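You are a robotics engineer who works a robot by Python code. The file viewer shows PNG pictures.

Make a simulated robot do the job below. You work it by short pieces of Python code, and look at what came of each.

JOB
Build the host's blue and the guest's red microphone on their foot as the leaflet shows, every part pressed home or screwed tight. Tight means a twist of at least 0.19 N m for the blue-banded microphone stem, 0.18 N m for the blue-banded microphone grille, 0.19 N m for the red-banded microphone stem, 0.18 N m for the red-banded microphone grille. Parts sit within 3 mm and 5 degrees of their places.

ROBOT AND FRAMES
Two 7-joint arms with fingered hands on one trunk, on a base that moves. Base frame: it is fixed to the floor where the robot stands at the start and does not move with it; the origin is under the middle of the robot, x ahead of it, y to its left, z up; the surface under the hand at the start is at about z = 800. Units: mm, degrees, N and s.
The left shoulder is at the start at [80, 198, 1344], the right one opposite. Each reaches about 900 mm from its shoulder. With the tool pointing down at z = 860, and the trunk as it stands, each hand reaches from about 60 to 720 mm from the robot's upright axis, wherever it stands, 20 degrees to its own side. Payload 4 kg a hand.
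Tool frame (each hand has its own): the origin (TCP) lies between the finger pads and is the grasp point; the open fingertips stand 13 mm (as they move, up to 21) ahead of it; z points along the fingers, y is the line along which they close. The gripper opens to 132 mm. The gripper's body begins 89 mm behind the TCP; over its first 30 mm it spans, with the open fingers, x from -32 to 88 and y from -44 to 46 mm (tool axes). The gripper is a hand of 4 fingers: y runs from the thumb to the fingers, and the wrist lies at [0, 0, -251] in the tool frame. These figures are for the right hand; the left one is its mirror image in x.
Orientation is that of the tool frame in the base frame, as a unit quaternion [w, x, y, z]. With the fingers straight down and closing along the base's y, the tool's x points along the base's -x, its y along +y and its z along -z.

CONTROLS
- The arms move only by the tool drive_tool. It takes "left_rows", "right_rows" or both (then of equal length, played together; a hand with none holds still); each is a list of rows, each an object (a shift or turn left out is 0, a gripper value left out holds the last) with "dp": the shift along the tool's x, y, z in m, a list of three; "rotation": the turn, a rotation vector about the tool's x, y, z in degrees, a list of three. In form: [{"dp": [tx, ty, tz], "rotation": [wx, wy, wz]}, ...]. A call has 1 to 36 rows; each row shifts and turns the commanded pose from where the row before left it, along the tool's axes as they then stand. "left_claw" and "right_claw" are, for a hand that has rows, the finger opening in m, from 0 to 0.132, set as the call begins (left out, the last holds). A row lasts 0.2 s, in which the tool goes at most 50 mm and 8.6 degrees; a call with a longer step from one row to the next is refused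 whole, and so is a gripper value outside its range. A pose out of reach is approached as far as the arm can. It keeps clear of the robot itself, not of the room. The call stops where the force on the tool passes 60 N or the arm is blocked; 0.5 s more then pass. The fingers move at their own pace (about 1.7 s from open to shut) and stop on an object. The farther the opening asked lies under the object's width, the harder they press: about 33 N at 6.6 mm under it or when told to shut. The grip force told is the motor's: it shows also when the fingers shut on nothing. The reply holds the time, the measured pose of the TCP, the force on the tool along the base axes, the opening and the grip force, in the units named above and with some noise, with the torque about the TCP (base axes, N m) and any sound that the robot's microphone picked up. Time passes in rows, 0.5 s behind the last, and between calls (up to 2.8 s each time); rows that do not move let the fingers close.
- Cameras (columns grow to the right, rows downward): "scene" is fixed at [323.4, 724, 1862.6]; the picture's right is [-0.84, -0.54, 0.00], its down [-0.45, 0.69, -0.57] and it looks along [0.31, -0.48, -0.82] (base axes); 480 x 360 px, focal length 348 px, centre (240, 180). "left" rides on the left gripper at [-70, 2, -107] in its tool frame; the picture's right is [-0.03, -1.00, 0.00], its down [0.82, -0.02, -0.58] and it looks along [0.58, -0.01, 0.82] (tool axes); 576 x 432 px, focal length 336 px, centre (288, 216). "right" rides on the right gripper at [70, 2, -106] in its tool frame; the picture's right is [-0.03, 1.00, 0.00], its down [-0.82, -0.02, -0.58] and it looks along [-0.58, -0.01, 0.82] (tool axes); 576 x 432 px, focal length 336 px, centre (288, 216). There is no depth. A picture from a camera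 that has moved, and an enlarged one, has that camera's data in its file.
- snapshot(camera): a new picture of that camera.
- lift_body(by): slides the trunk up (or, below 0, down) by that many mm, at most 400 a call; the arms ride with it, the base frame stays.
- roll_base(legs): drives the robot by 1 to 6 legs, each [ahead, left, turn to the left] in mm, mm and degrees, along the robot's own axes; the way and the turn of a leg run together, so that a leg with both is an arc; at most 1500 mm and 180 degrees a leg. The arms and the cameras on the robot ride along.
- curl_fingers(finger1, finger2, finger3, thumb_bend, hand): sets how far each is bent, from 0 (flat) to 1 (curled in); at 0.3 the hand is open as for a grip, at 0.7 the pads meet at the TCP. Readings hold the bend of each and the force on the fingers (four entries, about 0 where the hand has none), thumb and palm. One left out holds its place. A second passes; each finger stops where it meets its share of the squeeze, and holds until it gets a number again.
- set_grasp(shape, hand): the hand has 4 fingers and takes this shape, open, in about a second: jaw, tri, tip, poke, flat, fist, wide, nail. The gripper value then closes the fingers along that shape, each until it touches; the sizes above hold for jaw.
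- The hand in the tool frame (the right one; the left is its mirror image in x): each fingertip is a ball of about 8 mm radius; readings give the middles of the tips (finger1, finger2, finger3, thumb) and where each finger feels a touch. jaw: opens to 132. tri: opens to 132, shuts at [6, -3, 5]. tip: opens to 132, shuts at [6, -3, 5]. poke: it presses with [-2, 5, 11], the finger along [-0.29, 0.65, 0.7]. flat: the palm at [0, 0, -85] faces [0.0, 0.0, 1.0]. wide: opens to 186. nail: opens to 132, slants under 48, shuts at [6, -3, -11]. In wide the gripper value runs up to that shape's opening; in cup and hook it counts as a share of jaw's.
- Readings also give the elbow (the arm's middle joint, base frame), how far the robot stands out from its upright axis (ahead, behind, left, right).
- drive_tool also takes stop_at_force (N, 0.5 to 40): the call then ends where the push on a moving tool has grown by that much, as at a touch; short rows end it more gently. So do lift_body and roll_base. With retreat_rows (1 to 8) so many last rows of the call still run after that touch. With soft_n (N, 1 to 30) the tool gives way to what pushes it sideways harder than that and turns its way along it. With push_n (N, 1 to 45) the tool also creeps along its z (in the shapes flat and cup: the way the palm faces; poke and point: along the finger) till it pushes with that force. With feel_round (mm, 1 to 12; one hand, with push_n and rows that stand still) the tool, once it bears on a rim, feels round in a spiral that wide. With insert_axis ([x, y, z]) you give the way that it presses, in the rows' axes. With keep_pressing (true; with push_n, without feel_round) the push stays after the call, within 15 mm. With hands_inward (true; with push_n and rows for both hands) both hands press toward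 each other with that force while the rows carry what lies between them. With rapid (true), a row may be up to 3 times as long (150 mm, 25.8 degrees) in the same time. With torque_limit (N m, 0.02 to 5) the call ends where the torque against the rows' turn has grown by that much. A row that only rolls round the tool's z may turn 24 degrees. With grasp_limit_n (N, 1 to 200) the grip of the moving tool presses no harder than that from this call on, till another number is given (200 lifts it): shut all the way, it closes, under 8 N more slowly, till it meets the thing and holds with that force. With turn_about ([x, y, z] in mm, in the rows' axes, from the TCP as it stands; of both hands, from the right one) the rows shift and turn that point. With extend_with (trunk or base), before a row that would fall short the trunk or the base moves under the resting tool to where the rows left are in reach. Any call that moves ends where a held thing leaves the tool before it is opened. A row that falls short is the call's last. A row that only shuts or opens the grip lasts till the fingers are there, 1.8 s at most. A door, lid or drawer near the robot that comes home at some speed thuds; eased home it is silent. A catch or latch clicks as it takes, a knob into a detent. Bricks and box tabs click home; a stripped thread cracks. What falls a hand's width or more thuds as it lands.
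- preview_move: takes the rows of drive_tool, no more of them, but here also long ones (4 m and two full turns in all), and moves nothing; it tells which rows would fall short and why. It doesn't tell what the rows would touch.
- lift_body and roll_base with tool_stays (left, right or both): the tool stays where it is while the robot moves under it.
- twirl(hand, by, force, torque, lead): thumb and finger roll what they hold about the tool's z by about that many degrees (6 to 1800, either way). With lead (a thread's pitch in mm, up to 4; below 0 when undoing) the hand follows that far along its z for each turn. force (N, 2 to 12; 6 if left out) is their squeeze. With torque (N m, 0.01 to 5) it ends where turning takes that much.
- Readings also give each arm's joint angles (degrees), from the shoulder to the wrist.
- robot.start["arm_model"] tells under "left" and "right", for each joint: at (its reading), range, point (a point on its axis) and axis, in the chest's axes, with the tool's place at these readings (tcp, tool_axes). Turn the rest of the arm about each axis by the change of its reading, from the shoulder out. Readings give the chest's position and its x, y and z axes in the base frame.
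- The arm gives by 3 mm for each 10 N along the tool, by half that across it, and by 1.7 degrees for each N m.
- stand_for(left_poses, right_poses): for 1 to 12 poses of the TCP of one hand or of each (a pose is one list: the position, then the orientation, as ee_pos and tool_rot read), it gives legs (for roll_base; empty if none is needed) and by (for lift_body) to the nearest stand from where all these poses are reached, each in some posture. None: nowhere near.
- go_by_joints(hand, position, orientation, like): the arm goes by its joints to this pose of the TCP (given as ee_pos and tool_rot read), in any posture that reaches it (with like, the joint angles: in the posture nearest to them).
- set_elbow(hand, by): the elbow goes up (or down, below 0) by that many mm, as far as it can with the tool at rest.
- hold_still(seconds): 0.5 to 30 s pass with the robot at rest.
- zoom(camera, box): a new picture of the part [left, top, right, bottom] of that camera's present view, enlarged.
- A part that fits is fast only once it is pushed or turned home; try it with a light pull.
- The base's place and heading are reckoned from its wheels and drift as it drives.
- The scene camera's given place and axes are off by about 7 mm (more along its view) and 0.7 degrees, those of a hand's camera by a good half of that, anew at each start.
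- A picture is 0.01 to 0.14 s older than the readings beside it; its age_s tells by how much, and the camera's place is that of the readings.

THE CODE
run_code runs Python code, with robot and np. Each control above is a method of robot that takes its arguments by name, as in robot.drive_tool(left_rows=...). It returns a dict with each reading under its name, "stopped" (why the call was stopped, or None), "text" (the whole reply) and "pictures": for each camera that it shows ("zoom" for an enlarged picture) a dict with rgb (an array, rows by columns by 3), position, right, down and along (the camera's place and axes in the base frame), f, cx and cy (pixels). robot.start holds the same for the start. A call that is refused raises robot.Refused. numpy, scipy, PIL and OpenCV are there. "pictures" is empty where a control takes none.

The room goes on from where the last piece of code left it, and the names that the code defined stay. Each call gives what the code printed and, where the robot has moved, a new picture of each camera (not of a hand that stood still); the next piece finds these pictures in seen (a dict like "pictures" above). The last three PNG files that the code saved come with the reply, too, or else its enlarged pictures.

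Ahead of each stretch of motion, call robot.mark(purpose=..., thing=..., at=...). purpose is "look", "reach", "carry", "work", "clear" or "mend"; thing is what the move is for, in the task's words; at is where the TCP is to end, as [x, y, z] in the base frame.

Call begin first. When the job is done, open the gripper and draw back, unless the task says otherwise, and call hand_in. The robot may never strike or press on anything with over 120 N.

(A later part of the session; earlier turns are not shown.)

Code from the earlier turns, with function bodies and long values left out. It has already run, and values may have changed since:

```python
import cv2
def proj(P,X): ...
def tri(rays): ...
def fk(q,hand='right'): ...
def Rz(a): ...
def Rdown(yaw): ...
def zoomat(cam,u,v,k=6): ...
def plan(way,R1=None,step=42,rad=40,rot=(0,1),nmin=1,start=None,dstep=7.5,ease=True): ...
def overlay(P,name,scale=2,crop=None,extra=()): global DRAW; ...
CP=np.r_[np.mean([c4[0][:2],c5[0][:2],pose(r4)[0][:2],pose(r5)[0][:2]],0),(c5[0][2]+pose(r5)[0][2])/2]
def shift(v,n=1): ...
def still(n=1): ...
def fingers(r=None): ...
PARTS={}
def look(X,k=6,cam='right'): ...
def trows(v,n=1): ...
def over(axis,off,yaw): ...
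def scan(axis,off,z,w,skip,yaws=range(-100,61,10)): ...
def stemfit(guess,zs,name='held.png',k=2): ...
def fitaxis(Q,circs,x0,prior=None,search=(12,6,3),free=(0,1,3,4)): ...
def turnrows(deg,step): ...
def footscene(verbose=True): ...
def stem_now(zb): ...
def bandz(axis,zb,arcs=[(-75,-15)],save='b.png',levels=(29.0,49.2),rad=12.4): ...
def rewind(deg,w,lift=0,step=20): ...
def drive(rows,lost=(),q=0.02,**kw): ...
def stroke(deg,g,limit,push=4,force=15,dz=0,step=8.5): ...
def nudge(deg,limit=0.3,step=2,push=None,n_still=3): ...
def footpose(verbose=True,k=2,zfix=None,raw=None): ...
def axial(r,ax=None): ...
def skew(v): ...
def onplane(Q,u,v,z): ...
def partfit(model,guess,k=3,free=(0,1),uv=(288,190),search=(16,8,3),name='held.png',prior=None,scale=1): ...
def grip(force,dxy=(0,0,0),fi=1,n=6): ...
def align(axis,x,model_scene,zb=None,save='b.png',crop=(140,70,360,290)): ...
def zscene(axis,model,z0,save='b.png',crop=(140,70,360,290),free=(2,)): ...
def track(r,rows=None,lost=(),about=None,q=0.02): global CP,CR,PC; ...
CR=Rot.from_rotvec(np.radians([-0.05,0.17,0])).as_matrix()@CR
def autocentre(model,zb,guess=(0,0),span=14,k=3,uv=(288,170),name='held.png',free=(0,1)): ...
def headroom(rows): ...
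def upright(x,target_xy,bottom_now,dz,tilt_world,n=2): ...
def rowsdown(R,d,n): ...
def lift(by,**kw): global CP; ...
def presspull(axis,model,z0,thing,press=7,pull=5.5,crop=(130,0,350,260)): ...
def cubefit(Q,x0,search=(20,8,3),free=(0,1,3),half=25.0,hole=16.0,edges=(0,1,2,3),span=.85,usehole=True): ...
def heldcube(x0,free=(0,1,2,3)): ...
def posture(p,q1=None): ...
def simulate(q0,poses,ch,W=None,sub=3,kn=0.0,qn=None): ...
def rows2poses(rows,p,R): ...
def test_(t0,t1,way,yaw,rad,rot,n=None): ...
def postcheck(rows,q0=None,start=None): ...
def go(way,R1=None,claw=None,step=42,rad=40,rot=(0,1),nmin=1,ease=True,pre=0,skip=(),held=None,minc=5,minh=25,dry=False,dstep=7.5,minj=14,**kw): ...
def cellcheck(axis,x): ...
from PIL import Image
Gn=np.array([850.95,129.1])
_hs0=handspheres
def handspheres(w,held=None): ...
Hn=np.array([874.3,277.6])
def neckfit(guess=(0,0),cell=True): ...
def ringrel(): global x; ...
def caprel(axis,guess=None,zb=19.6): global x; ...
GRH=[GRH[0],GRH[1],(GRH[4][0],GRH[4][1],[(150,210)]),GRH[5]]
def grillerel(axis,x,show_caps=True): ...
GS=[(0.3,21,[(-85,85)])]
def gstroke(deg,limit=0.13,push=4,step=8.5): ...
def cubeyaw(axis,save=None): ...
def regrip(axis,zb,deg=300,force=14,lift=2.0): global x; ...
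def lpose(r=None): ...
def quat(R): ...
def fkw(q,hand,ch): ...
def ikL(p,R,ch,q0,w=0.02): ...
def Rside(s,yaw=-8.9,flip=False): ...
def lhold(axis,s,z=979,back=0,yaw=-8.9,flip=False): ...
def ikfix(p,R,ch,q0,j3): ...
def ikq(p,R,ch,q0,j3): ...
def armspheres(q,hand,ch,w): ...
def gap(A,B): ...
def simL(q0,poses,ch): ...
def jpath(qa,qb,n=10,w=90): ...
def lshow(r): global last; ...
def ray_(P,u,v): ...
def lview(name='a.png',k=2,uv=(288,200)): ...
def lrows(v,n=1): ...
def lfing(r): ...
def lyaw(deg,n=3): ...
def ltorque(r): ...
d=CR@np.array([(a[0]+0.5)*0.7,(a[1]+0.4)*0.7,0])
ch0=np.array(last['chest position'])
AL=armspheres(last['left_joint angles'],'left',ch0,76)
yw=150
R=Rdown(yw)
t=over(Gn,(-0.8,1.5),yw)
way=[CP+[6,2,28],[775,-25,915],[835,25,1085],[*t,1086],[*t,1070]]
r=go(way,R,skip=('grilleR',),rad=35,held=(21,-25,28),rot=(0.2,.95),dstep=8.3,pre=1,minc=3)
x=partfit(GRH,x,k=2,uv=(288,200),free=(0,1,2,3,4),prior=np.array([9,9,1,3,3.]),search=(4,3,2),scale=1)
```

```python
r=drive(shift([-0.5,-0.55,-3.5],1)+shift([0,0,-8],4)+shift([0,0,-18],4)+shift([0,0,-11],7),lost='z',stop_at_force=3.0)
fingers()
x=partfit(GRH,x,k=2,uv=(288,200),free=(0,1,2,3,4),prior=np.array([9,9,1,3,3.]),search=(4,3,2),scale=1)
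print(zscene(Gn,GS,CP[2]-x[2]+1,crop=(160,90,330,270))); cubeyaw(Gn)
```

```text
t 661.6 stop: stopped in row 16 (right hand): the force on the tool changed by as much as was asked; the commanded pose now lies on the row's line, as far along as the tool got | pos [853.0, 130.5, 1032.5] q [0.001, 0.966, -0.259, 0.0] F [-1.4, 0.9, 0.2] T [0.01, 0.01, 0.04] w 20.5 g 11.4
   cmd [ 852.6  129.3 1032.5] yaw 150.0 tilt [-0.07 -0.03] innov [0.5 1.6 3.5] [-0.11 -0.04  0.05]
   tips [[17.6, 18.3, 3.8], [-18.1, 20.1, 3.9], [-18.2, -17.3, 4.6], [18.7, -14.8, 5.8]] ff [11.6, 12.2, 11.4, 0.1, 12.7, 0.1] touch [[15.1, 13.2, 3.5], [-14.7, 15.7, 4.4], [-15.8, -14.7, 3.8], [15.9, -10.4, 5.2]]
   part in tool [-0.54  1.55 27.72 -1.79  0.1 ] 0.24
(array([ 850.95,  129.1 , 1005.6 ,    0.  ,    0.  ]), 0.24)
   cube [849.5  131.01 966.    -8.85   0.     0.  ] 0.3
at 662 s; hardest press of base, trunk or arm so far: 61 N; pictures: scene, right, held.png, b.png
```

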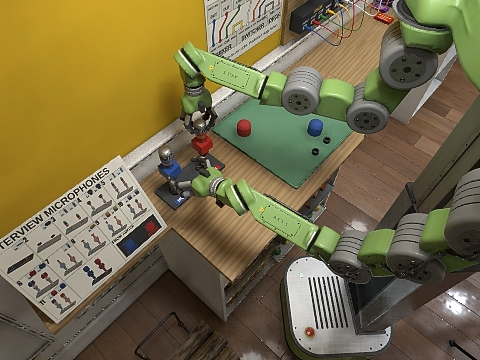

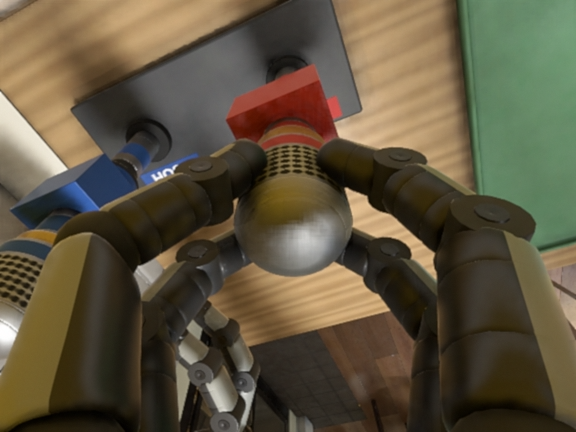

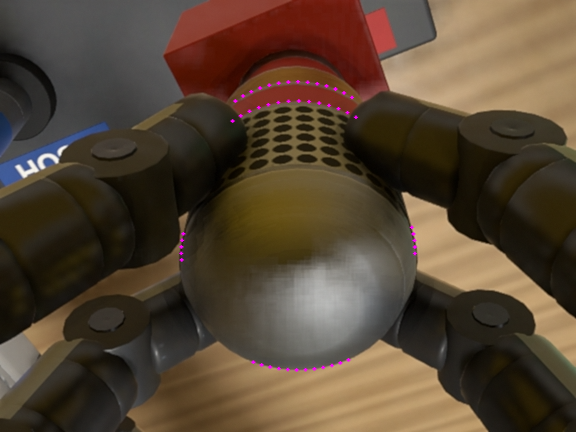

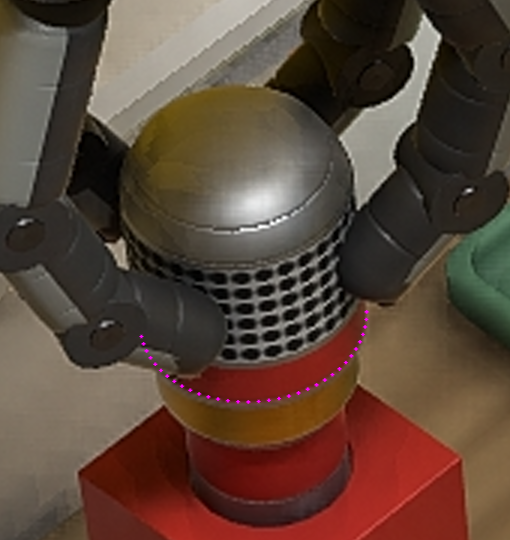

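```python
AX=np.array([-0.7,1.55,0.])
robot.mark(purpose='work',thing='red-banded grille',at=(CP-[0,0,4]).round(1).tolist())
r=gstroke(255)
print(zscene(Gn,GS,1004.8,crop=(160,90,330,270))); cubeyaw(Gn)
ch0=np.array(last['chest position']); pl,Rl=lpose()
pG,RG=lhold(Gn,25,flip=True,yaw=-8.9); pG1,_=lhold(Gn,25,back=80,flip=True,yaw=-8.9)
lr=plan([pG1],RG,start=(pl,Rl),step=20,nmin=14); print(len(lr),robot.preview_move(left_rows=lr)['text'].split('\n')[0])
QL=simL(last['left_joint angles'],rows2poses(lr,pl,Rl),ch0); print(QL[-1].round(0))
QR=simulate(last['right_joint angles'],rows2poses(turnrows(-300,23.5),CP,CR),ch0,sub=2)
print(len(QR),[round(gap(armspheres(a,'left',ch0,76),armspheres(b,'right',ch0,40))) for a,b in zip(QL,QR)])
qG,_=ikq(pG,RG,ch0,QL[-1],QL[-1][2]); print(qG.round(0),[round(gap(armspheres(qG,'left',ch0,50),armspheres(b,'right',ch0,40))) for b in QR])
```

```text
t 668.1 stop: None | pos [850.2, 130.8, 1031.0] q [0.001, 0.793, 0.609, -0.001] F [-0.6, 0.1, 3.1] T [0.02, 0.04, 0.04] w 20.9 g 13.8
   cmd [ 849.9  129.5 1029.1] yaw -105.0 tilt [-0.07 -0.04] innov [ 0.5  1.4 -3.4] [-0.13 -0.05  0.09]
   tips [[18.4, 17.1, 4.0], [-18.1, 20.1, 3.9], [-18.2, -17.3, 4.6], [18.3, -15.2, 5.0]] ff [14.9, 15.7, 16.0, 0.1, 17.0, 0.0] touch [[14.5, 14.6, 4.5], [-14.2, 16.0, 3.2], [-14.9, -13.5, 4.2], [15.0, -11.0, 5.5]]
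   axial 0.041 joints [19.4, 24.3, 25.0, 67.6, 110.0, 159.2, 141.1]
(array([ 850.95,  129.1 , 1004.54,    0.  ,    0.  ]), 0.25)
   cube [849.32 131.11 966.    -8.86   0.     0.  ] 0.46
14 every row is in reach
[-53.  14.   5.  79.  -5. -39. -64.]
14 [70, 77, 72, 55, 40, 29, 25, 27, 22, 21, 25, 34, 36, 31]
[-52.  30.   5.  47. -18. -21. -60.] [23, 21, 23, 21, 21, 22, 21, 21, 22, 21, 23, 21, 21, 22]
at 668 s; hardest press of base, trunk or arm so far: 61 N; pictures: scene, right, b.png
```

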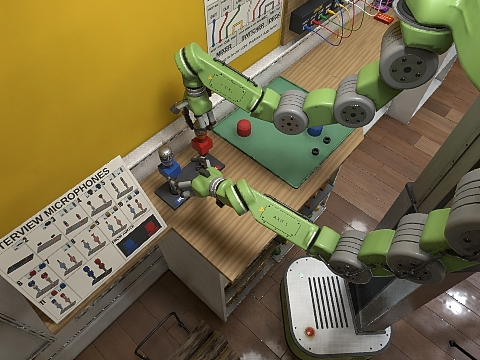

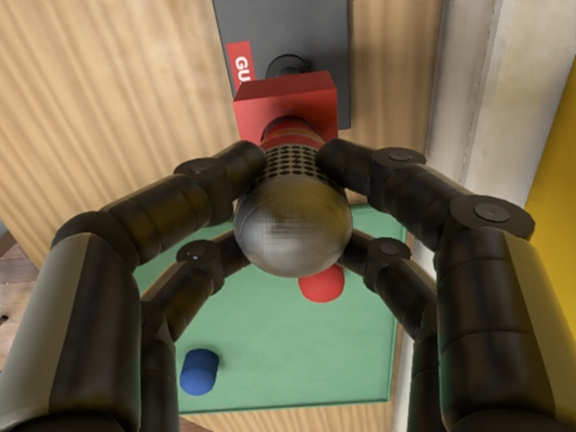

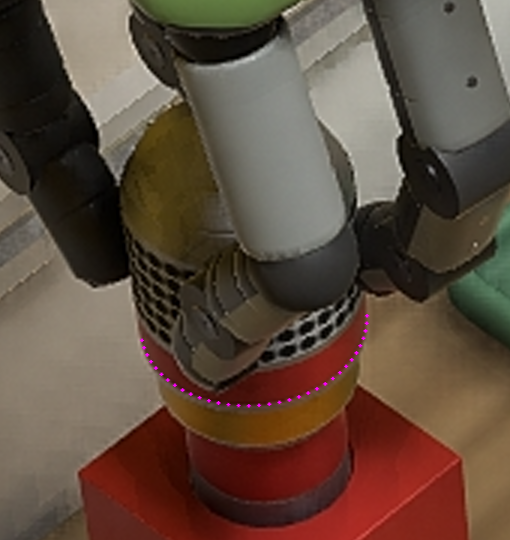

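```python
def regrip(axis,zb,deg=300,force=14,lift=2.0,AXn=(-0.6,0.0)):
    global x,AX
    r=rewind(deg,40,lift=lift,step=22); print(r['right_joint angles'])
    x=partfit(GRH,[AX[0],AX[1],CP[2]-zb],k=2,uv=(288,200),free=(0,1,2),search=(6,3,2),scale=1)
    r=drive(trows([np.clip((x[0]-AXn[0])*0.7,-1,1),np.clip((x[1]-AXn[1])*0.7,-1.5,1.5),np.clip(x[2]-28.0,-2,2)])+still(4),right_claw=0.0,grasp_limit_n=force); fingers()
    x=partfit(GRH,[*AXn,28],k=2,uv=(288,200),free=(0,1,2),search=(6,3,2),scale=1); AX=np.array([np.clip(x[0],-1.1,-0.2),x[1],0.])
    return r
regrip(Gn,1004.5,deg=298)
r=gstroke(300)
print(zscene(Gn,GS,1003.7,crop=(160,90,330,270)))
```

```text
t 669.7 stop: None | pos [848.9, 129.1, 1031.0] q [0.0, 0.794, 0.609, -0.002] F [0.5, 0.3, -0.4] T [0.01, 0.0, -0.04] w 42.2 g 0.1
   cmd [ 849.8  129.4 1031.1] yaw -105.0 tilt [-0.07 -0.04] innov [-1.  -0.4 -0.1] [-0.1   0.12  0.02]
t 673.4 stop: None | pos [851.3, 130.3, 1031.8] q [0.001, 0.993, 0.117, 0.0] F [0.0, 0.3, 0.0] T [-0.02, -0.01, 0.01] w 41.9 g 0.0
   cmd [ 851.4  130.1 1031.6] yaw -167.0 tilt [-0.06 -0.05] innov [-0.2  0.3  0.7] [-0.07 -0.08  0.48]
[19.4, 10.8, 73.7, 15.4, 136.6, 124.1, -130.6]
   part in tool [-1.04  1.75 28.38  0.    0.  ] 0.24
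t 674.8 stop: None | pos [850.7, 128.9, 1031.1] q [0.0, 0.993, 0.116, -0.001] F [-0.9, -0.8, 0.3] T [0.01, 0.0, 0.03] w 24.5 g 14.1
   cmd [ 851.3  128.9 1031.2] yaw -167.0 tilt [-0.06 -0.05] innov [-0.7  0.  -0.2] [0.04 0.06 0.31]
   tips [[18.0, 18.6, 4.5], [-19.0, 17.3, 3.5], [-18.1, -17.1, 3.3], [18.6, -18.6, 4.1]] ff [10.7, 11.7, 10.4, 0.1, 10.9, 0.0] touch [[14.3, 14.3, 4.3], [-14.8, 13.1, 4.2], [-14.3, -14.2, 4.5], [16.4, -14.0, 3.7]]
   part in tool [ 0.1  -0.18 27.54  0.    0.  ] 0.25
t 682.5 stop: None | pos [851.3, 128.4, 1029.8] q [0.004, 0.803, 0.596, -0.001] F [0.5, -3.0, 3.5] T [0.0, 0.0, 0.02] w 24.1 g 14.3
   cmd [ 851.3  129.2 1027.7] yaw -107.0 tilt [-0.06 -0.06] innov [-0.2 -0.  -3.5] [-0.39 -0.24  0.15]
   tips [[18.0, 18.6, 4.5], [-19.0, 17.3, 3.5], [-18.1, -17.1, 3.3], [17.7, -18.3, 4.0]] ff [12.7, 14.9, 14.9, 0.0, 14.9, 0.0] touch [[15.6, 14.0, 4.2], [-15.6, 12.6, 3.7], [-15.0, -14.3, 3.6], [14.6, -14.2, 4.4]]
   axial 0.019 joints [19.3, 25.4, 22.5, 69.3, 109.2, 159.6, 142.7]
(array([ 850.95,  129.1 , 1003.41,    0.  ,    0.  ]), 0.25)
at 682 s; hardest press of base, trunk or arm so far: 61 N; pictures: scene, right, held.png, b.png
```

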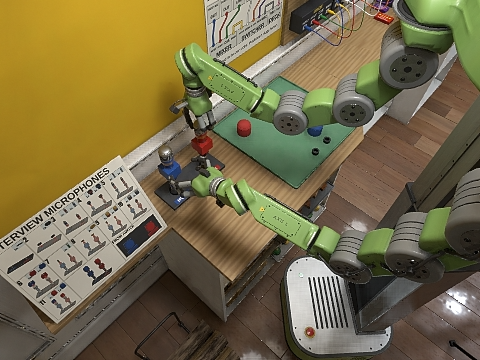

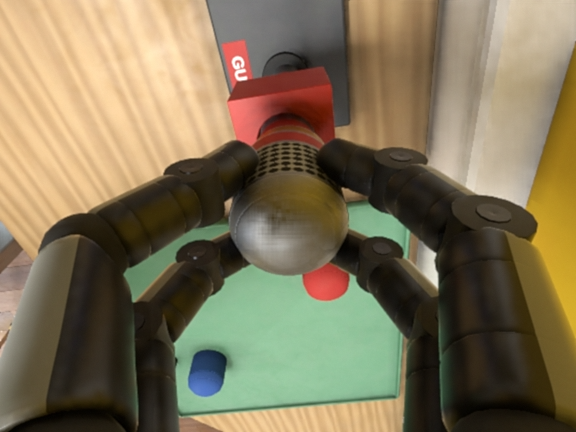

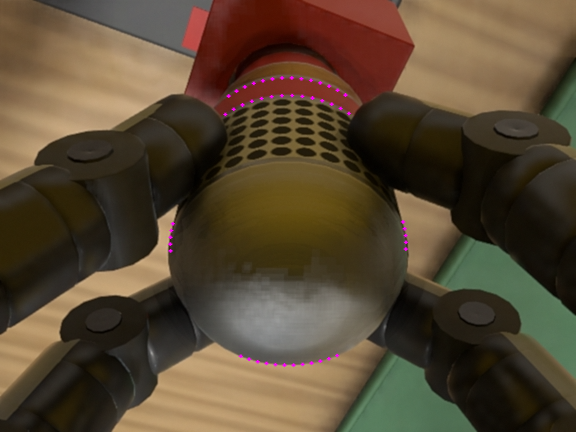

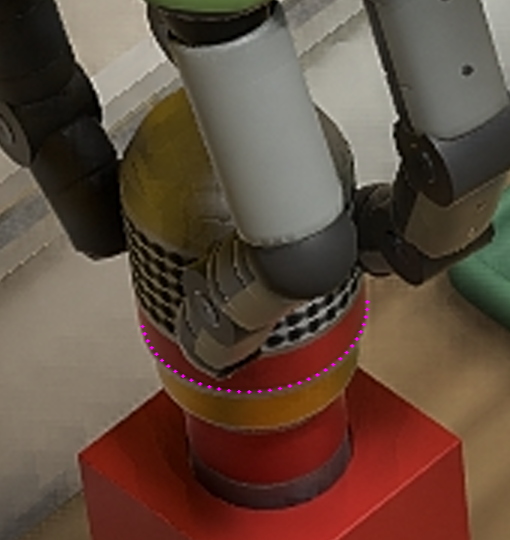

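```python
regrip(Gn,1003.4,deg=300)
r=gstroke(300)
print(zscene(Gn,GS,1002.6,crop=(160,90,330,270))); cubeyaw(Gn)
```

```text
t 683.4 stop: None | pos [851.0, 130.4, 1030.5] q [0.004, 0.803, 0.596, -0.001] F [-0.2, 0.1, 0.1] T [0.01, -0.03, 0.01] w 34.0 g 0.1
   cmd [ 851.3  129.2 1030.2] yaw -107.0 tilt [-0.05 -0.07] innov [-0.3  1.2  0.8] [-0.38 -0.24  0.15]
t 686.8 stop: None | pos [849.3, 129.5, 1030.2] q [0.001, 0.993, 0.12, -0.001] F [0.4, 0.4, 0.2] T [-0.01, 0.03, -0.05] w 39.6 g 0.1
   cmd [ 850.9  129.1 1030.2] yaw -166.9 tilt [-0.05 -0.07] innov [-2.   0.6  0. ] [-0.06  0.05  0.76]
[19.5, 10.7, 72.3, 17.5, 136.0, 125.1, -131.6]
   part in tool [-0.1   1.29 27.54  0.    0.  ] 0.15
t 688.3 stop: None | pos [851.2, 129.4, 1030.7] q [-0.001, 0.993, 0.117, -0.001] F [1.2, -0.2, 0.5] T [0.07, -0.05, 0.01] w 19.7 g 10.0
   cmd [ 851.4  128.3 1030.7] yaw -166.9 tilt [-0.06 -0.07] innov [-0.3  1.1  0.1] [0.17 0.07 0.33]
   tips [[17.9, 17.1, 4.9], [-18.1, 17.2, 4.9], [-18.9, -19.2, 5.1], [19.0, -17.0, 4.5]] ff [8.7, 9.7, 7.9, 0.0, 10.7, 0.1] touch [[13.8, 13.7, 5.4], [-14.8, 13.8, 5.4], [-13.7, -15.1, 5.0], [15.5, -13.4, 4.6]]
   part in tool [-0.58 -0.09 26.88  0.    0.  ] 0.25
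t 696.0 stop: None | pos [850.4, 128.1, 1027.1] q [0.001, 0.803, 0.597, 0.002] F [1.4, 0.7, 5.0] T [0.01, 0.0, 0.05] w 20.0 g 14.0
   cmd [ 851.1  128.8 1024.1] yaw -106.9 tilt [-0.05 -0.07] innov [-1.1 -0.9 -6.6] [ 0.11 -0.31  0.14]
   tips [[17.9, 17.1, 4.9], [-18.1, 17.2, 4.9], [-17.8, -17.8, 3.3], [18.7, -15.8, 5.0]] ff [14.4, 15.3, 13.4, 0.0, 16.2, 0.1] touch [[14.3, 14.3, 5.1], [-14.8, 14.3, 5.4], [-14.2, -13.9, 3.3], [16.6, -11.8, 4.8]]
   axial 0.049 joints [19.6, 26.2, 20.2, 70.9, 109.7, 159.6, 142.4]
(array([ 850.95,  129.1 , 1003.  ,    0.  ,    0.  ]), 0.25)
   cube [849.39 130.83 966.    -9.54   0.     0.  ] 0.41
at 696 s; hardest press of base, trunk or arm so far: 61 N; pictures: scene, right, held.png, b.png
```

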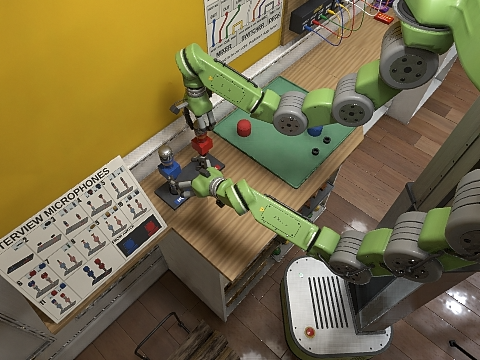

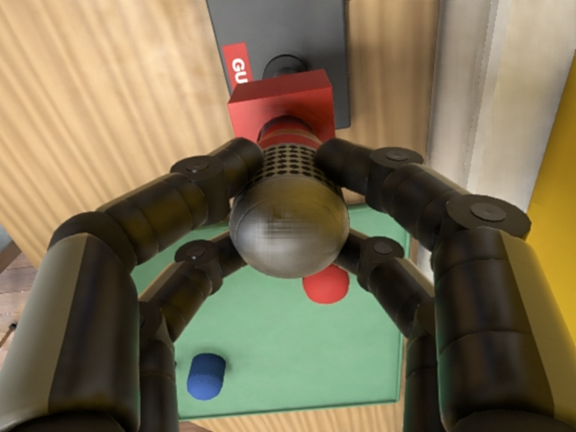

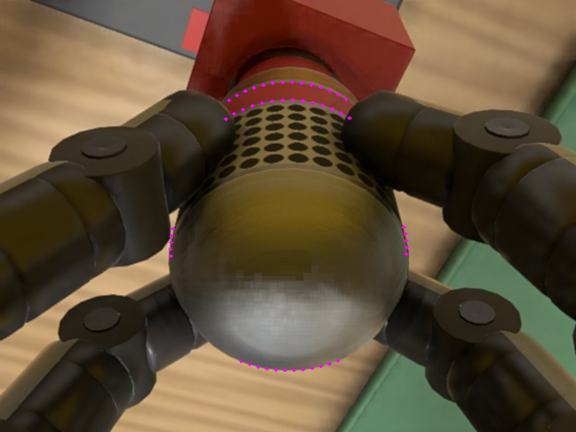

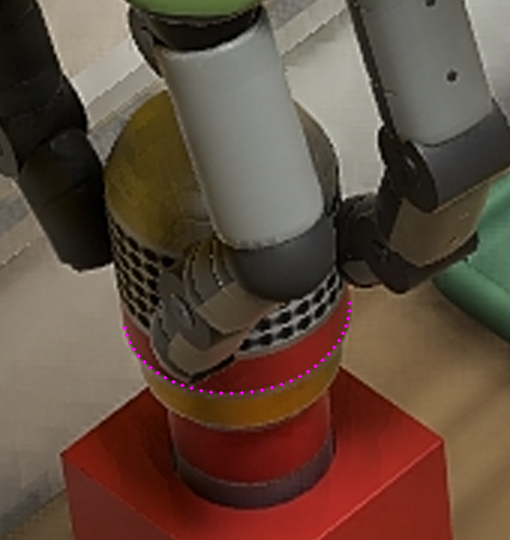

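```python
r=rewind(300,40,lift=3.0,step=22)
ch0=np.array(last['chest position']); pl,Rl=lpose()
pG,RG=lhold(Gn,25,z=979.7,flip=True,yaw=-8.9); pG1,_=lhold(Gn,25,back=85,flip=True,yaw=-8.9)
lr=plan([pG1,pG],RG,start=(pl,Rl),step=30,rad=30); pv=robot.preview_move(left_rows=lr)['text']; print(len(lr),pv)
QL=simL(last['left_joint angles'],rows2poses(lr,pl,Rl),ch0); AR=armspheres(last['right_joint angles'],'right',ch0,40)
MIC=np.array([[*a_,z_,36 if 926<z_<966 else 21] for a_ in(Hn,Gn) for z_ in np.arange(900,1050,10)])
def cubegap(A,axis):
    L=(A[:,:3]-np.r_[axis,946])@Rz(-8.9); d=np.linalg.norm(np.maximum(np.abs(L)-[26,26,20],0),axis=1)-A[:,3]; return d.min()
g=[(round(gap(armspheres(q,'left',ch0,76),AR)),round(min(cubegap(armspheres(q,'left',ch0,76),a_) for a_ in(Hn,Gn)))) for q in QL]; print(g)
assert 'every row' in pv and min(a for a,b in g)>12 and min(b for a,b in g)>5
robot.mark(purpose='reach',thing='red microphone body (to hold it against turning)',at=pG.round(1).tolist())
r=robot.drive_tool(left_rows=lr); lshow(r); lview()
```

```text
t 696.9 stop: None | pos [852.5, 129.3, 1030.3] q [0.0, 0.803, 0.597, 0.001] F [0.7, 0.0, -0.4] T [-0.03, -0.03, -0.01] w 30.3 g 0.0
   cmd [ 851.1  128.8 1028.9] yaw -106.9 tilt [-0.05 -0.06] innov [1.4 0.5 3.2] [ 0.13 -0.14  0.14]
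t 700.4 stop: None | pos [853.0, 129.1, 1030.3] q [0.002, 0.993, 0.12, 0.0] F [-0.2, -0.3, -0.5] T [-0.01, -0.01, 0.03] w 40.2 g 0.1
   cmd [ 851.7  128.5 1030. ] yaw -166.8 tilt [-0.05 -0.08] innov [1.5 0.8 1.4] [-0.16 -0.07  0.66]
10 every row is in reach
left fingertips at the last pose, as now bent (base frame): [[830.0, 86.0, 946.0], [845.0, 84.0, 979.0], [859.0, 175.0, 979.0], [844.0, 177.0, 945.0]]
[(59, 58), (47, 58), (35, 58), (33, 58), (42, 59), (37, 55), (25, 36), (27, 16), (27, 12), (24, 12)]
t 702.8 stop: None | L pos [839.1, 132.0, 964.0] F [-0.4, -0.8, 0.5] T [-0.02, 0.01, 0.0] w 76.6 g 0.1 J [-52.0, 34.7, -7.5, 56.5, -14.4, -22.9, -61.9]
     R pos [852.9, 129.0, 1030.5] F [-0.2, 0.3, 0.5] T [-0.03, -0.01, 0.01] w 40.2 chest [182.4, 103.5, 1413.0]
at 703 s; hardest press of base, trunk or arm so far: 61 N; pictures: scene, right, left, a.png
```

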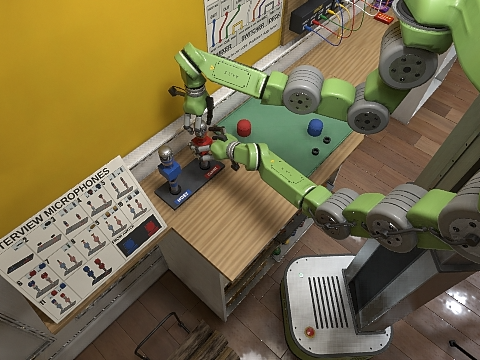

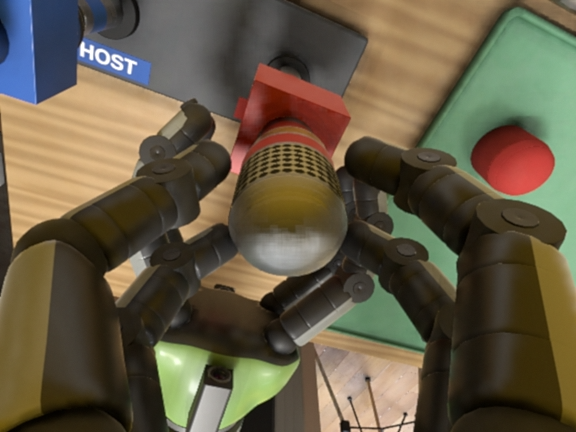

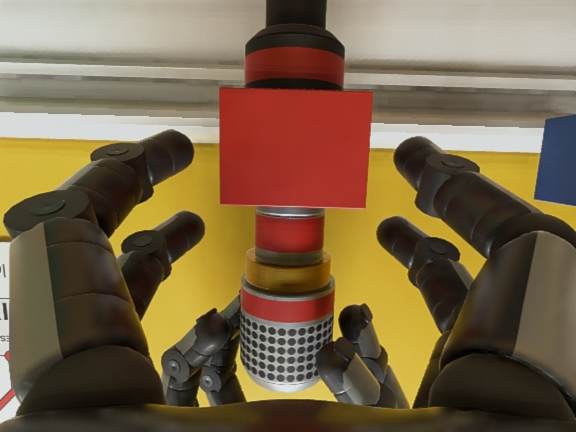

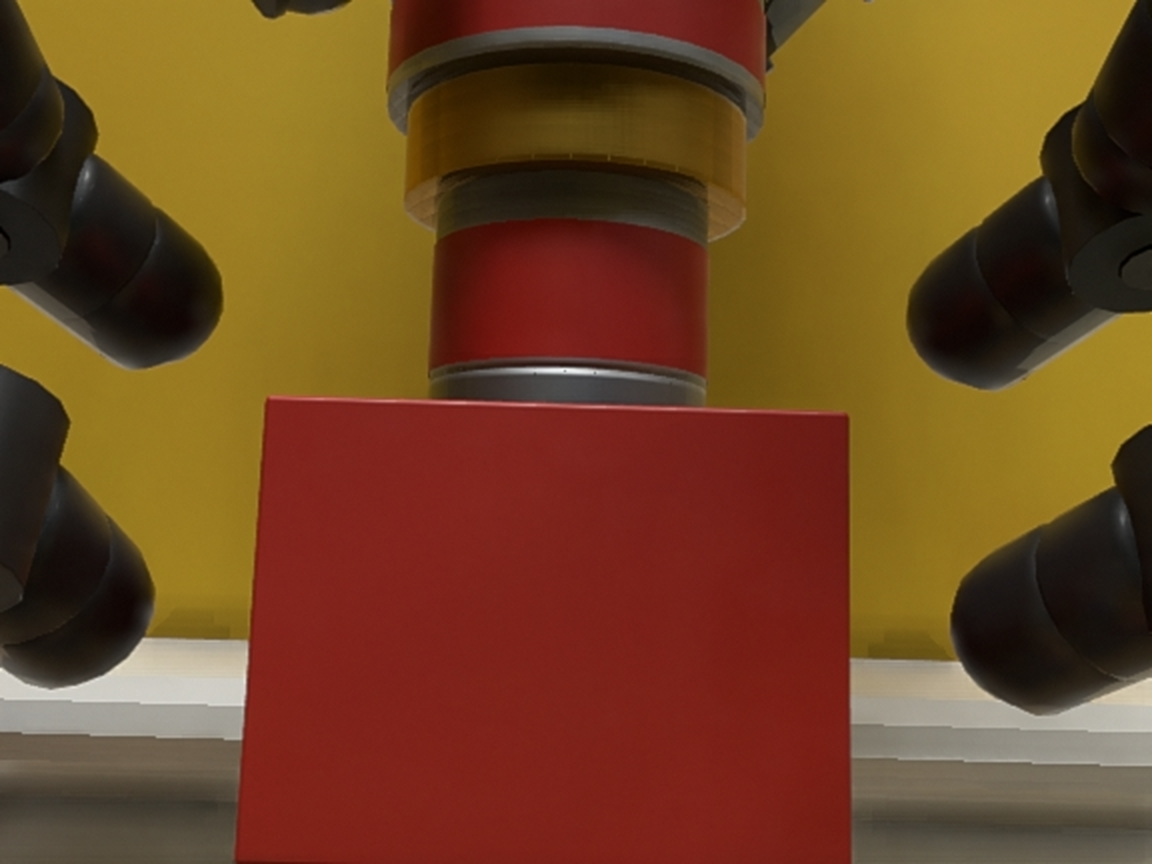

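```python
pl,Rl=lpose()
Pb=look(pl+Rl@[30,0,-95],6,'scene'); Pr=look(pl+Rl@[30,0,-95],3,'right')
box=np.array([[x_,y_,z_] for x_ in(32,) for y_ in(-12,12) for z_ in(-89,-119)])@Rl.T+pl
overlay(Pb,'a.png',2,extra=[proj(Pb,box)]); overlay(Pr,'b.png',2,extra=[proj(Pr,box)])
print(robot.preview_move(right_rows=[{'rotation':[0,0,8.4]}]*36)['text'])
```

```text
every row is in reach
right fingertips at the last pose, as now bent (base frame): [[884.0, 136.0, 1024.0], [872.0, 102.0, 1024.0], [819.0, 121.0, 1024.0], [831.0, 155.0, 1024.0]]
at 703 s; hardest press of base, trunk or arm so far: 61 N; pictures: scene, a.png, b.png
```

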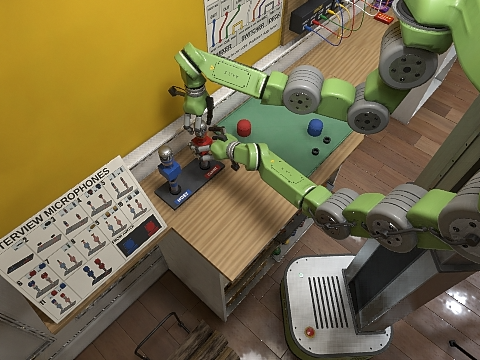

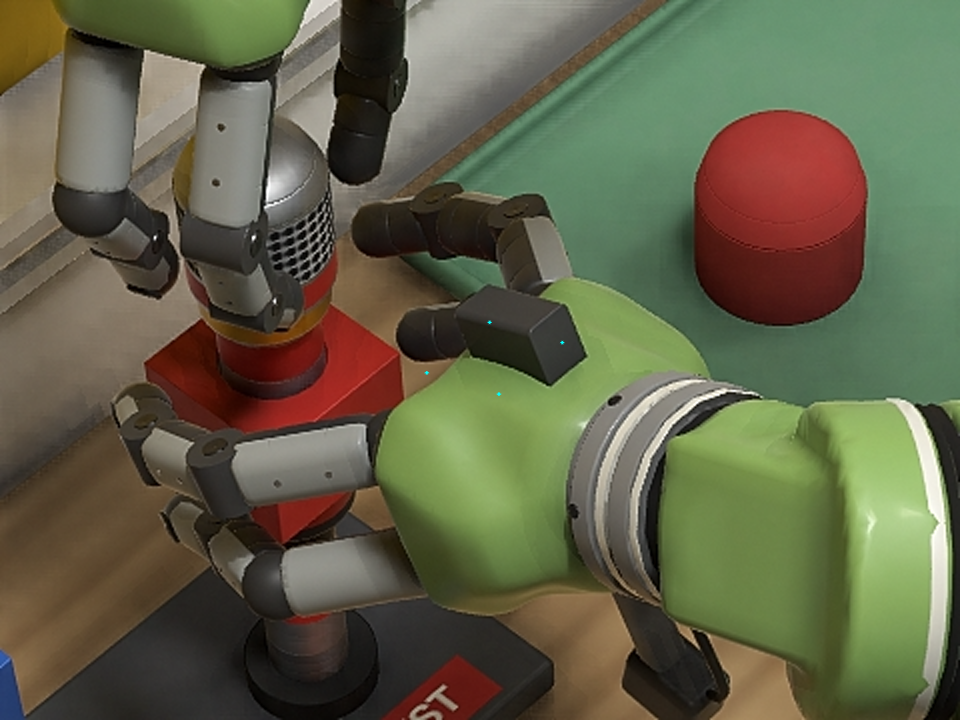

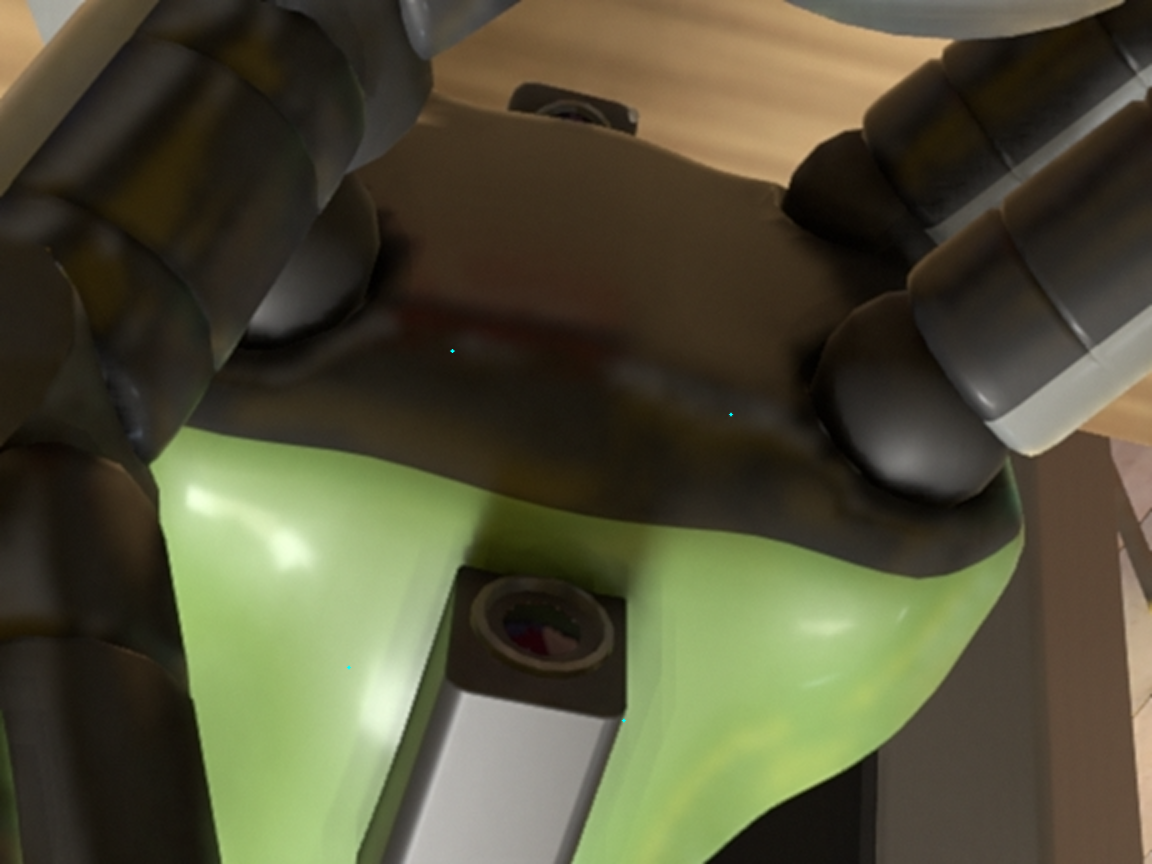

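```python
for a_,b_ in(((457/2,308/2),(447/2,682/2)),((488/2,286/2),(623/2,715/2))):
    X,e=tri([ray_(Pb,*a_),ray_(Pr,*b_)]); print(X.round(1),np.round(e,1),'tool',(Rl.T@(X-pl)).round(1),'radius',np.hypot(*(X[:2]-Gn)).round(1))
S=_hs0(22); print('right hand radius at that height',[(z_,round(max(np.hypot(s_[0],s_[1])+np.sqrt(max(0,s_[3]**2-(1030-s_[2]-z_)**2)) for s_ in S if abs(1030-s_[2]-z_)<s_[3]))) for z_ in(1040,1050,1060,1070,1080,1100,1120)])
```

```text
[ 768.   149.4 1054.7] [0.7 0.7] tool [  51.2   -5.6 -104.5] radius 85.4
[ 766.   136.9 1054.1] [0.4 0.4] tool [  50.6    7.1 -104.2] radius 85.3
right hand radius at that height [(1040, 50), (1050, 54), (1060, 58), (1070, 62), (1080, 60), (1100, 54), (1120, 39)]
at 703 s; hardest press of base, trunk or arm so far: 61 N; pictures: none, as the robot has not moved
```

```python
robot.mark(purpose='work',thing='red microphone body (held against turning)',at=pG.round(1).tolist())
r=robot.drive_tool(left_rows=lrows([0.4,-0.3,0.3])+still(7),left_claw=0.0,grasp_limit_n=30); lshow(r); lfing(r)
x=partfit(GRH,[AX[0],AX[1],CP[2]-1002.8],k=2,uv=(288,200),free=(0,1,2),search=(6,3,2),scale=1)
robot.mark(purpose='work',thing='red-banded grille',at=CP.round(1).tolist())
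r=drive(trows([np.clip((x[0]+0.6)*0.7,-1,1),np.clip(x[1]*0.7,-1.5,1.5),np.clip(x[2]-27.5,-2,2)])+still(5),right_claw=0.0,grasp_limit_n=20); fingers(); lshow(r); lfing(r)
x=partfit(GRH,[-0.6,0,27],k=2,uv=(288,200),free=(0,1,2),search=(6,3,2),scale=1); AX=np.array([np.clip(x[0],-1.1,-0.2),x[1],0.])
lview(); cubeyaw(Gn)
```

```text
t 705.5 stop: None | L pos [841.3, 129.8, 964.1] F [1.5, 0.3, 0.7] T [0.01, 0.02, 0.02] w 39.3 g 30.0 J [-52.1, 34.9, -7.5, 56.2, -14.5, -23.0, -61.8]
     R pos [850.2, 128.5, 1029.4] F [0.7, -0.1, -0.2] T [-0.05, -0.02, 0.01] w 40.2 chest [183.6, 102.2, 1412.5]
   Ltips [[-17.9, 32.6, 4.1], [18.3, 19.9, 3.4], [18.6, -17.3, 4.3], [-18.9, -29.0, 4.2]] ff [27.4, 26.1, 26.8, 0.0, 27.5, 0.0] touch [[-18.0, 27.5, 4.1], [17.8, 15.1, 4.1], [19.0, -14.6, 4.3], [-19.1, -24.9, 4.6]]
   part in tool [-1.23 -0.22 26.95  0.    0.  ] 0.28
t 707.9 stop: None | pos [849.9, 128.0, 1029.0] q [0.002, 0.993, 0.117, -0.002] F [-1.1, -1.1, 0.0] T [-0.03, 0.04, -0.02] w 22.2 g 20.0
   cmd [ 851.2  128.5 1030.4] yaw -166.8 tilt [-0.05 -0.08] innov [-1.3 -0.5 -1.5] [-0.17  0.16  0.27]
   tips [[18.0, 16.2, 4.7], [-18.5, 16.8, 5.1], [-18.0, -18.1, 3.8], [18.5, -16.1, 3.6]] ff [17.5, 18.4, 15.9, 0.0, 16.3, 0.0] touch [[15.0, 12.7, 4.1], [-15.2, 13.9, 5.6], [-15.0, -15.6, 3.4], [15.9, -12.8, 3.9]]
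t 707.9 stop: None | L pos [841.4, 129.7, 964.2] F [1.6, 1.3, 0.4] T [-0.04, 0.05, 0.03] w 39.3 g 29.9 J [-52.1, 34.9, -7.5, 56.3, -14.5, -23.0, -61.8]
     R pos [849.9, 128.0, 1029.0] F [-1.1, -1.1, 0.0] T [-0.03, 0.04, -0.02] w 22.2 chest [184.0, 102.2, 1412.5]
   Ltips [[-17.9, 32.6, 4.1], [18.3, 19.9, 3.4], [18.6, -17.3, 4.3], [-18.9, -29.0, 4.2]] ff [27.4, 25.9, 27.3, 0.0, 27.4, 0.1] touch [[-17.8, 26.0, 4.4], [19.0, 14.9, 4.1], [19.6, -14.5, 4.9], [-19.2, -25.8, 3.0]]
   part in tool [-0.68 -0.74 26.62  0.    0.  ] 0.23
   cube [849.77 128.29 966.    -7.81   0.     0.  ] 0.74
at 708 s; hardest press of base, trunk or arm so far: 61 N; pictures: scene, right, left, held.png, a.png
```

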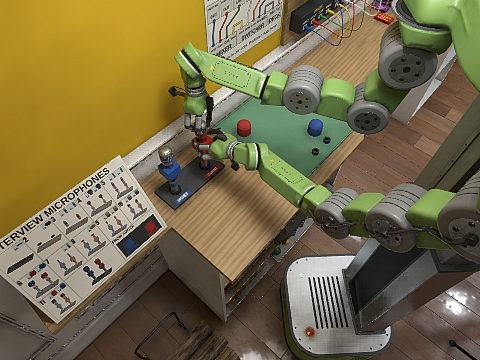

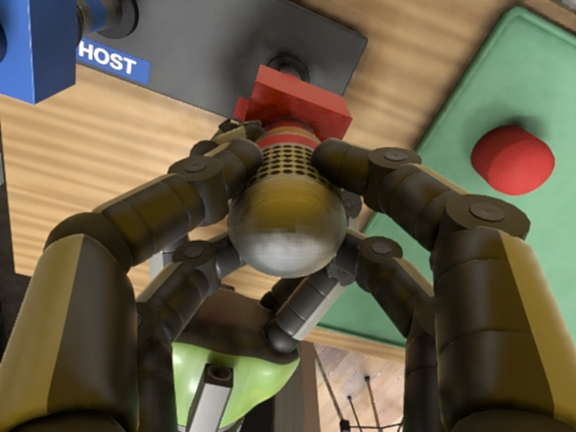

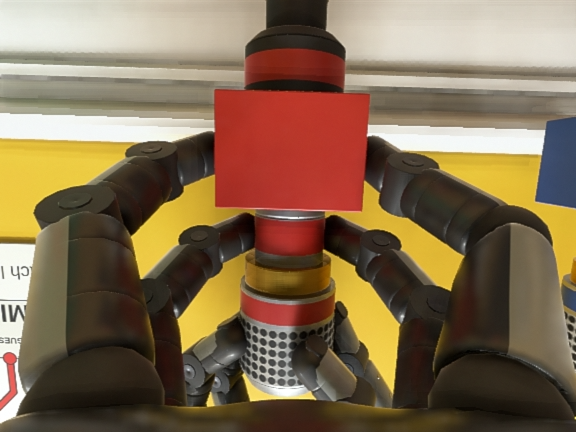

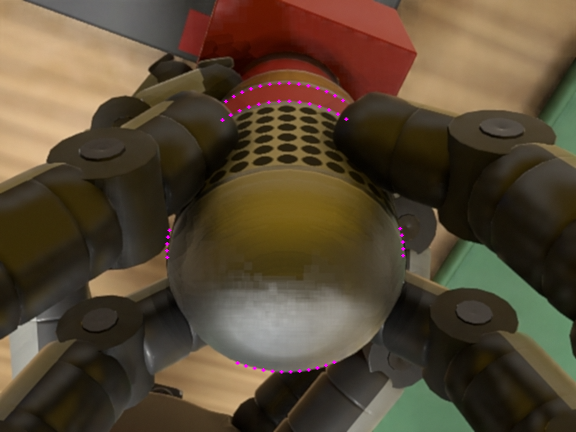

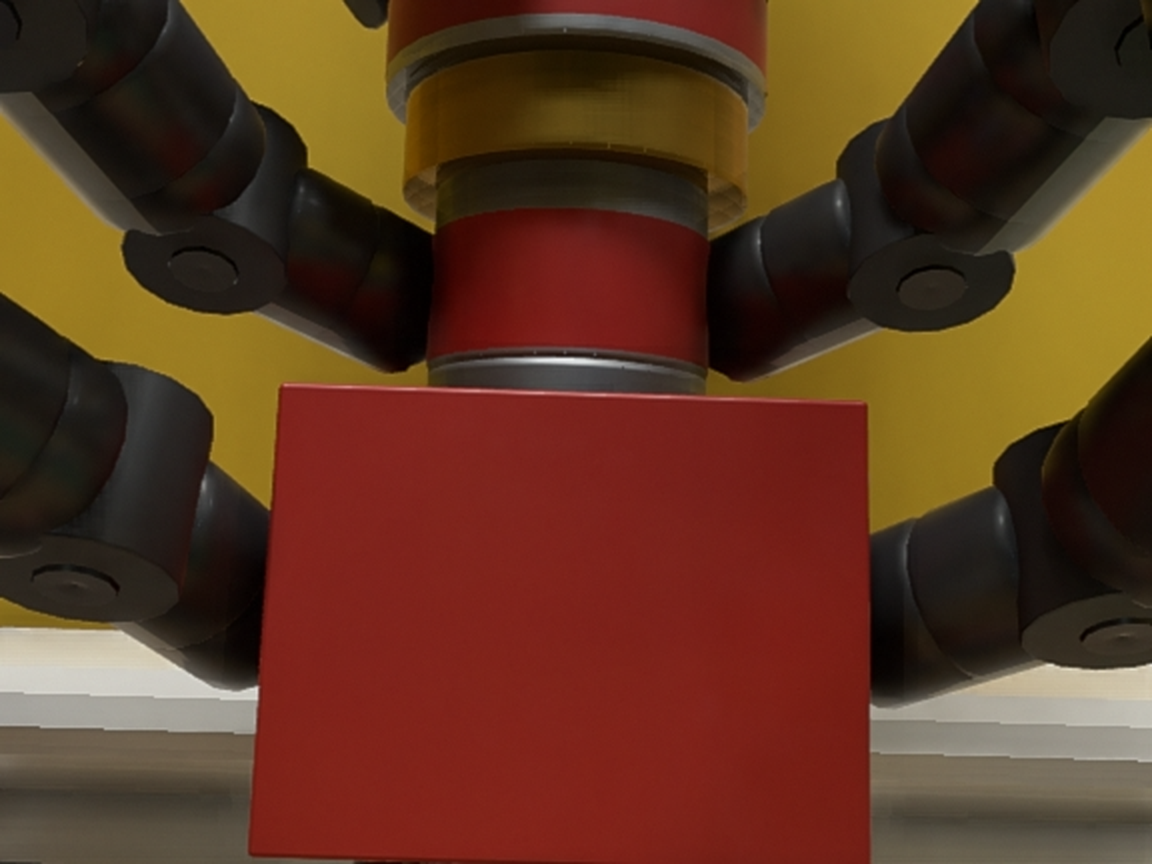

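```python
r=gstroke(305); lshow(r); lfing(r); lview(); cubeyaw(Gn)
```

```text
t 715.0 stop: stopped in row 33 (right hand): the torque grew by the amount asked; the commanded pose is now the measured one | pos [850.8, 129.4, 1026.8] q [0.001, 0.591, 0.807, 0.001] F [0.4, -0.1, 0.9] T [0.01, -0.02, -0.07] w 21.8 g 19.7
   cmd [ 850.8  129.4 1026.8] yaw -72.4 tilt [0.16 0.02] innov [-0.5 -0.1 -3.6] [ 0.07 -0.18 39.39]
   tips [[18.0, 16.2, 4.7], [-18.4, 17.0, 4.4], [-18.0, -18.1, 3.8], [19.0, -17.4, 4.4]] ff [19.7, 21.8, 19.4, 0.0, 21.3, 0.0] touch [[15.3, 12.3, 3.1], [-15.0, 13.9, 4.4], [-15.5, -15.1, 4.7], [16.7, -13.4, 4.0]]
   axial -0.07 joints [19.5, 23.1, 27.2, 65.8, 112.8, 156.3, 111.2]
t 715.0 stop: stopped in row 33 (right hand): the torque grew by the amount asked; the commanded pose is now the measured one | L pos [841.5, 129.4, 964.1] F [-1.6, 1.0, 0.3] T [0.03, -0.01, 0.05] w 38.9 g 30.0 J [-52.0, 35.1, -7.6, 55.9, -14.7, -22.6, -61.9]
     R pos [850.8, 129.4, 1026.8] F [0.4, -0.1, 0.9] T [0.01, -0.02, -0.07] w 21.8 chest [182.5, 103.4, 1412.4]
   Ltips [[-17.9, 32.6, 4.1], [18.1, 19.3, 3.6], [18.4, -19.0, 4.3], [-18.9, -29.0, 4.2]] ff [27.1, 27.7, 26.8, 0.1, 28.3, 0.1] touch [[-18.4, 27.4, 3.8], [17.8, 14.9, 3.7], [18.2, -13.7, 5.3], [-18.7, -25.4, 3.6]]
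   cube [849.33 127.62 966.   -11.53   0.     0.  ] 0.44
at 715 s; hardest press of base, trunk or arm so far: 61 N; pictures: scene, right, a.png
```

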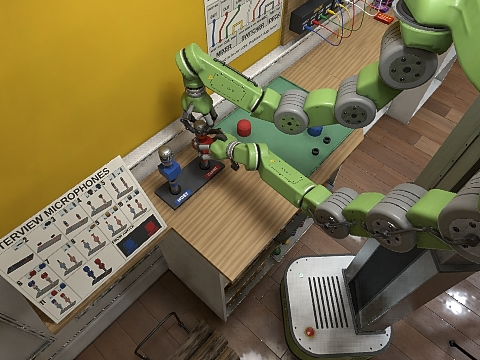

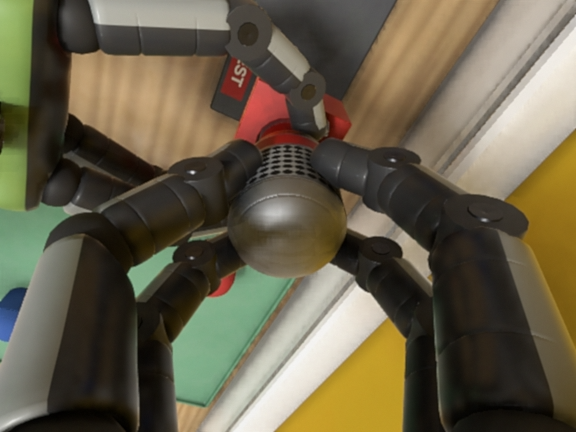

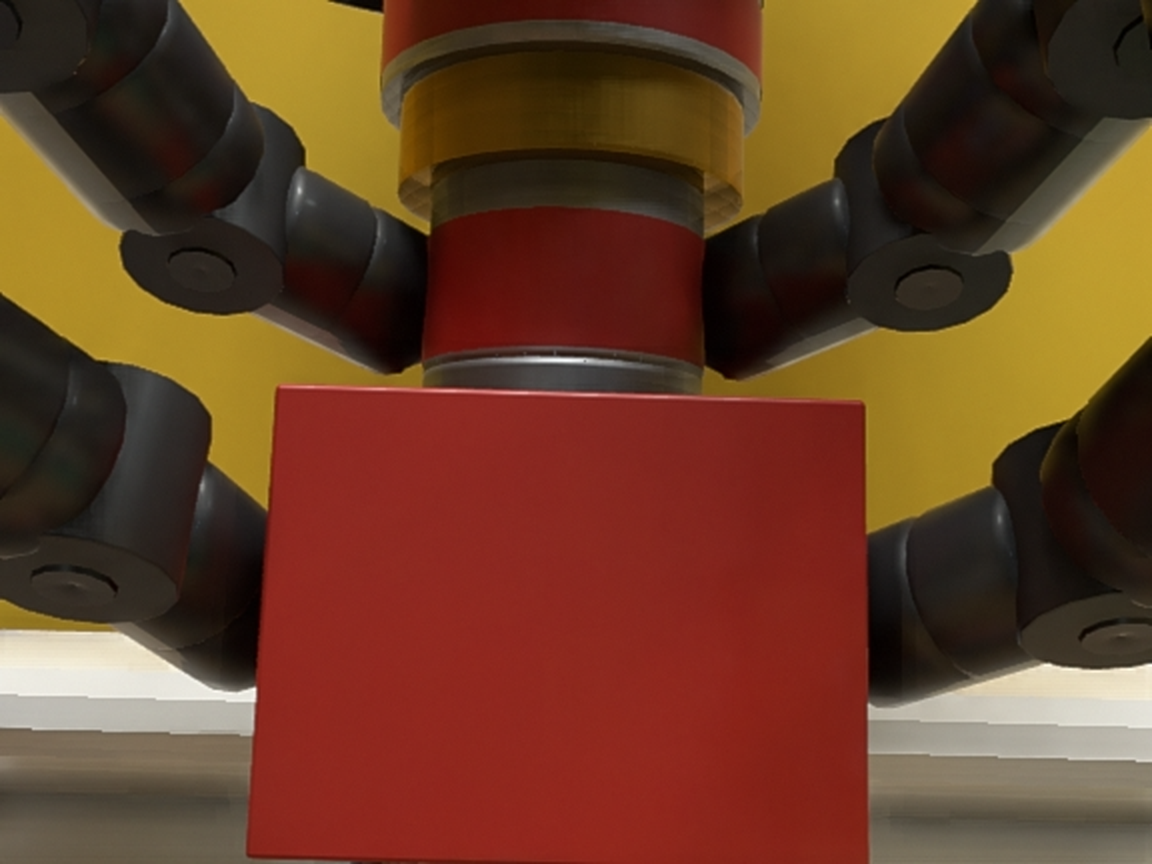

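```python
B0=zoomat('right',288,140,4)['rgb']
rr=[{'dp':[0,0,0.0002],'rotation':[0,0,2.0]}]*5+still(3)
r=drive(rr,turn_about=AX.tolist(),torque_limit=0.45); print('axial R',round(axial(r),3),'L',round(ltorque(r),3))
r=robot.hold_still(seconds=0.5); lshow(r); print('axial R',round(axial(r),3),'L',round(ltorque(r),3))
lview(); B1=zoomat('right',288,140,4)['rgb']
Image.fromarray(np.vstack([cv2.resize(A[110:250,150:430],None,fx=3,fy=3,interpolation=cv2.INTER_CUBIC) for A in(B0,B1)])).save('b.png')
```

```text
t 717.9 stop: None | pos [851.0, 130.1, 1027.6] q [-0.001, 0.655, 0.755, 0.0] F [-2.4, -0.6, 3.2] T [-0.02, 0.02, 0.29] w 22.1 g 20.2
   cmd [ 851.   129.3 1025.8] yaw -82.4 tilt [0.16 0.03] innov [ 0.7  0.9 -0.1] [ 0.11  0.19 -0.32]
axial R 0.291 L -0.216
t 718.4 stop: None | L pos [842.2, 130.5, 964.2] F [1.5, 0.9, -0.2] T [0.1, -0.07, -0.2] w 38.9 g 29.7 J [-51.9, 35.3, -7.7, 55.5, -14.1, -22.2, -62.8]
     R pos [851.0, 130.1, 1027.6] F [-2.0, -1.9, 3.8] T [0.01, 0.01, 0.28] w 22.1 chest [180.6, 103.2, 1414.0]
axial R 0.281 L -0.218
at 718 s; hardest press of base, trunk or arm so far: 61 N; pictures: scene, right, a.png, b.png
```

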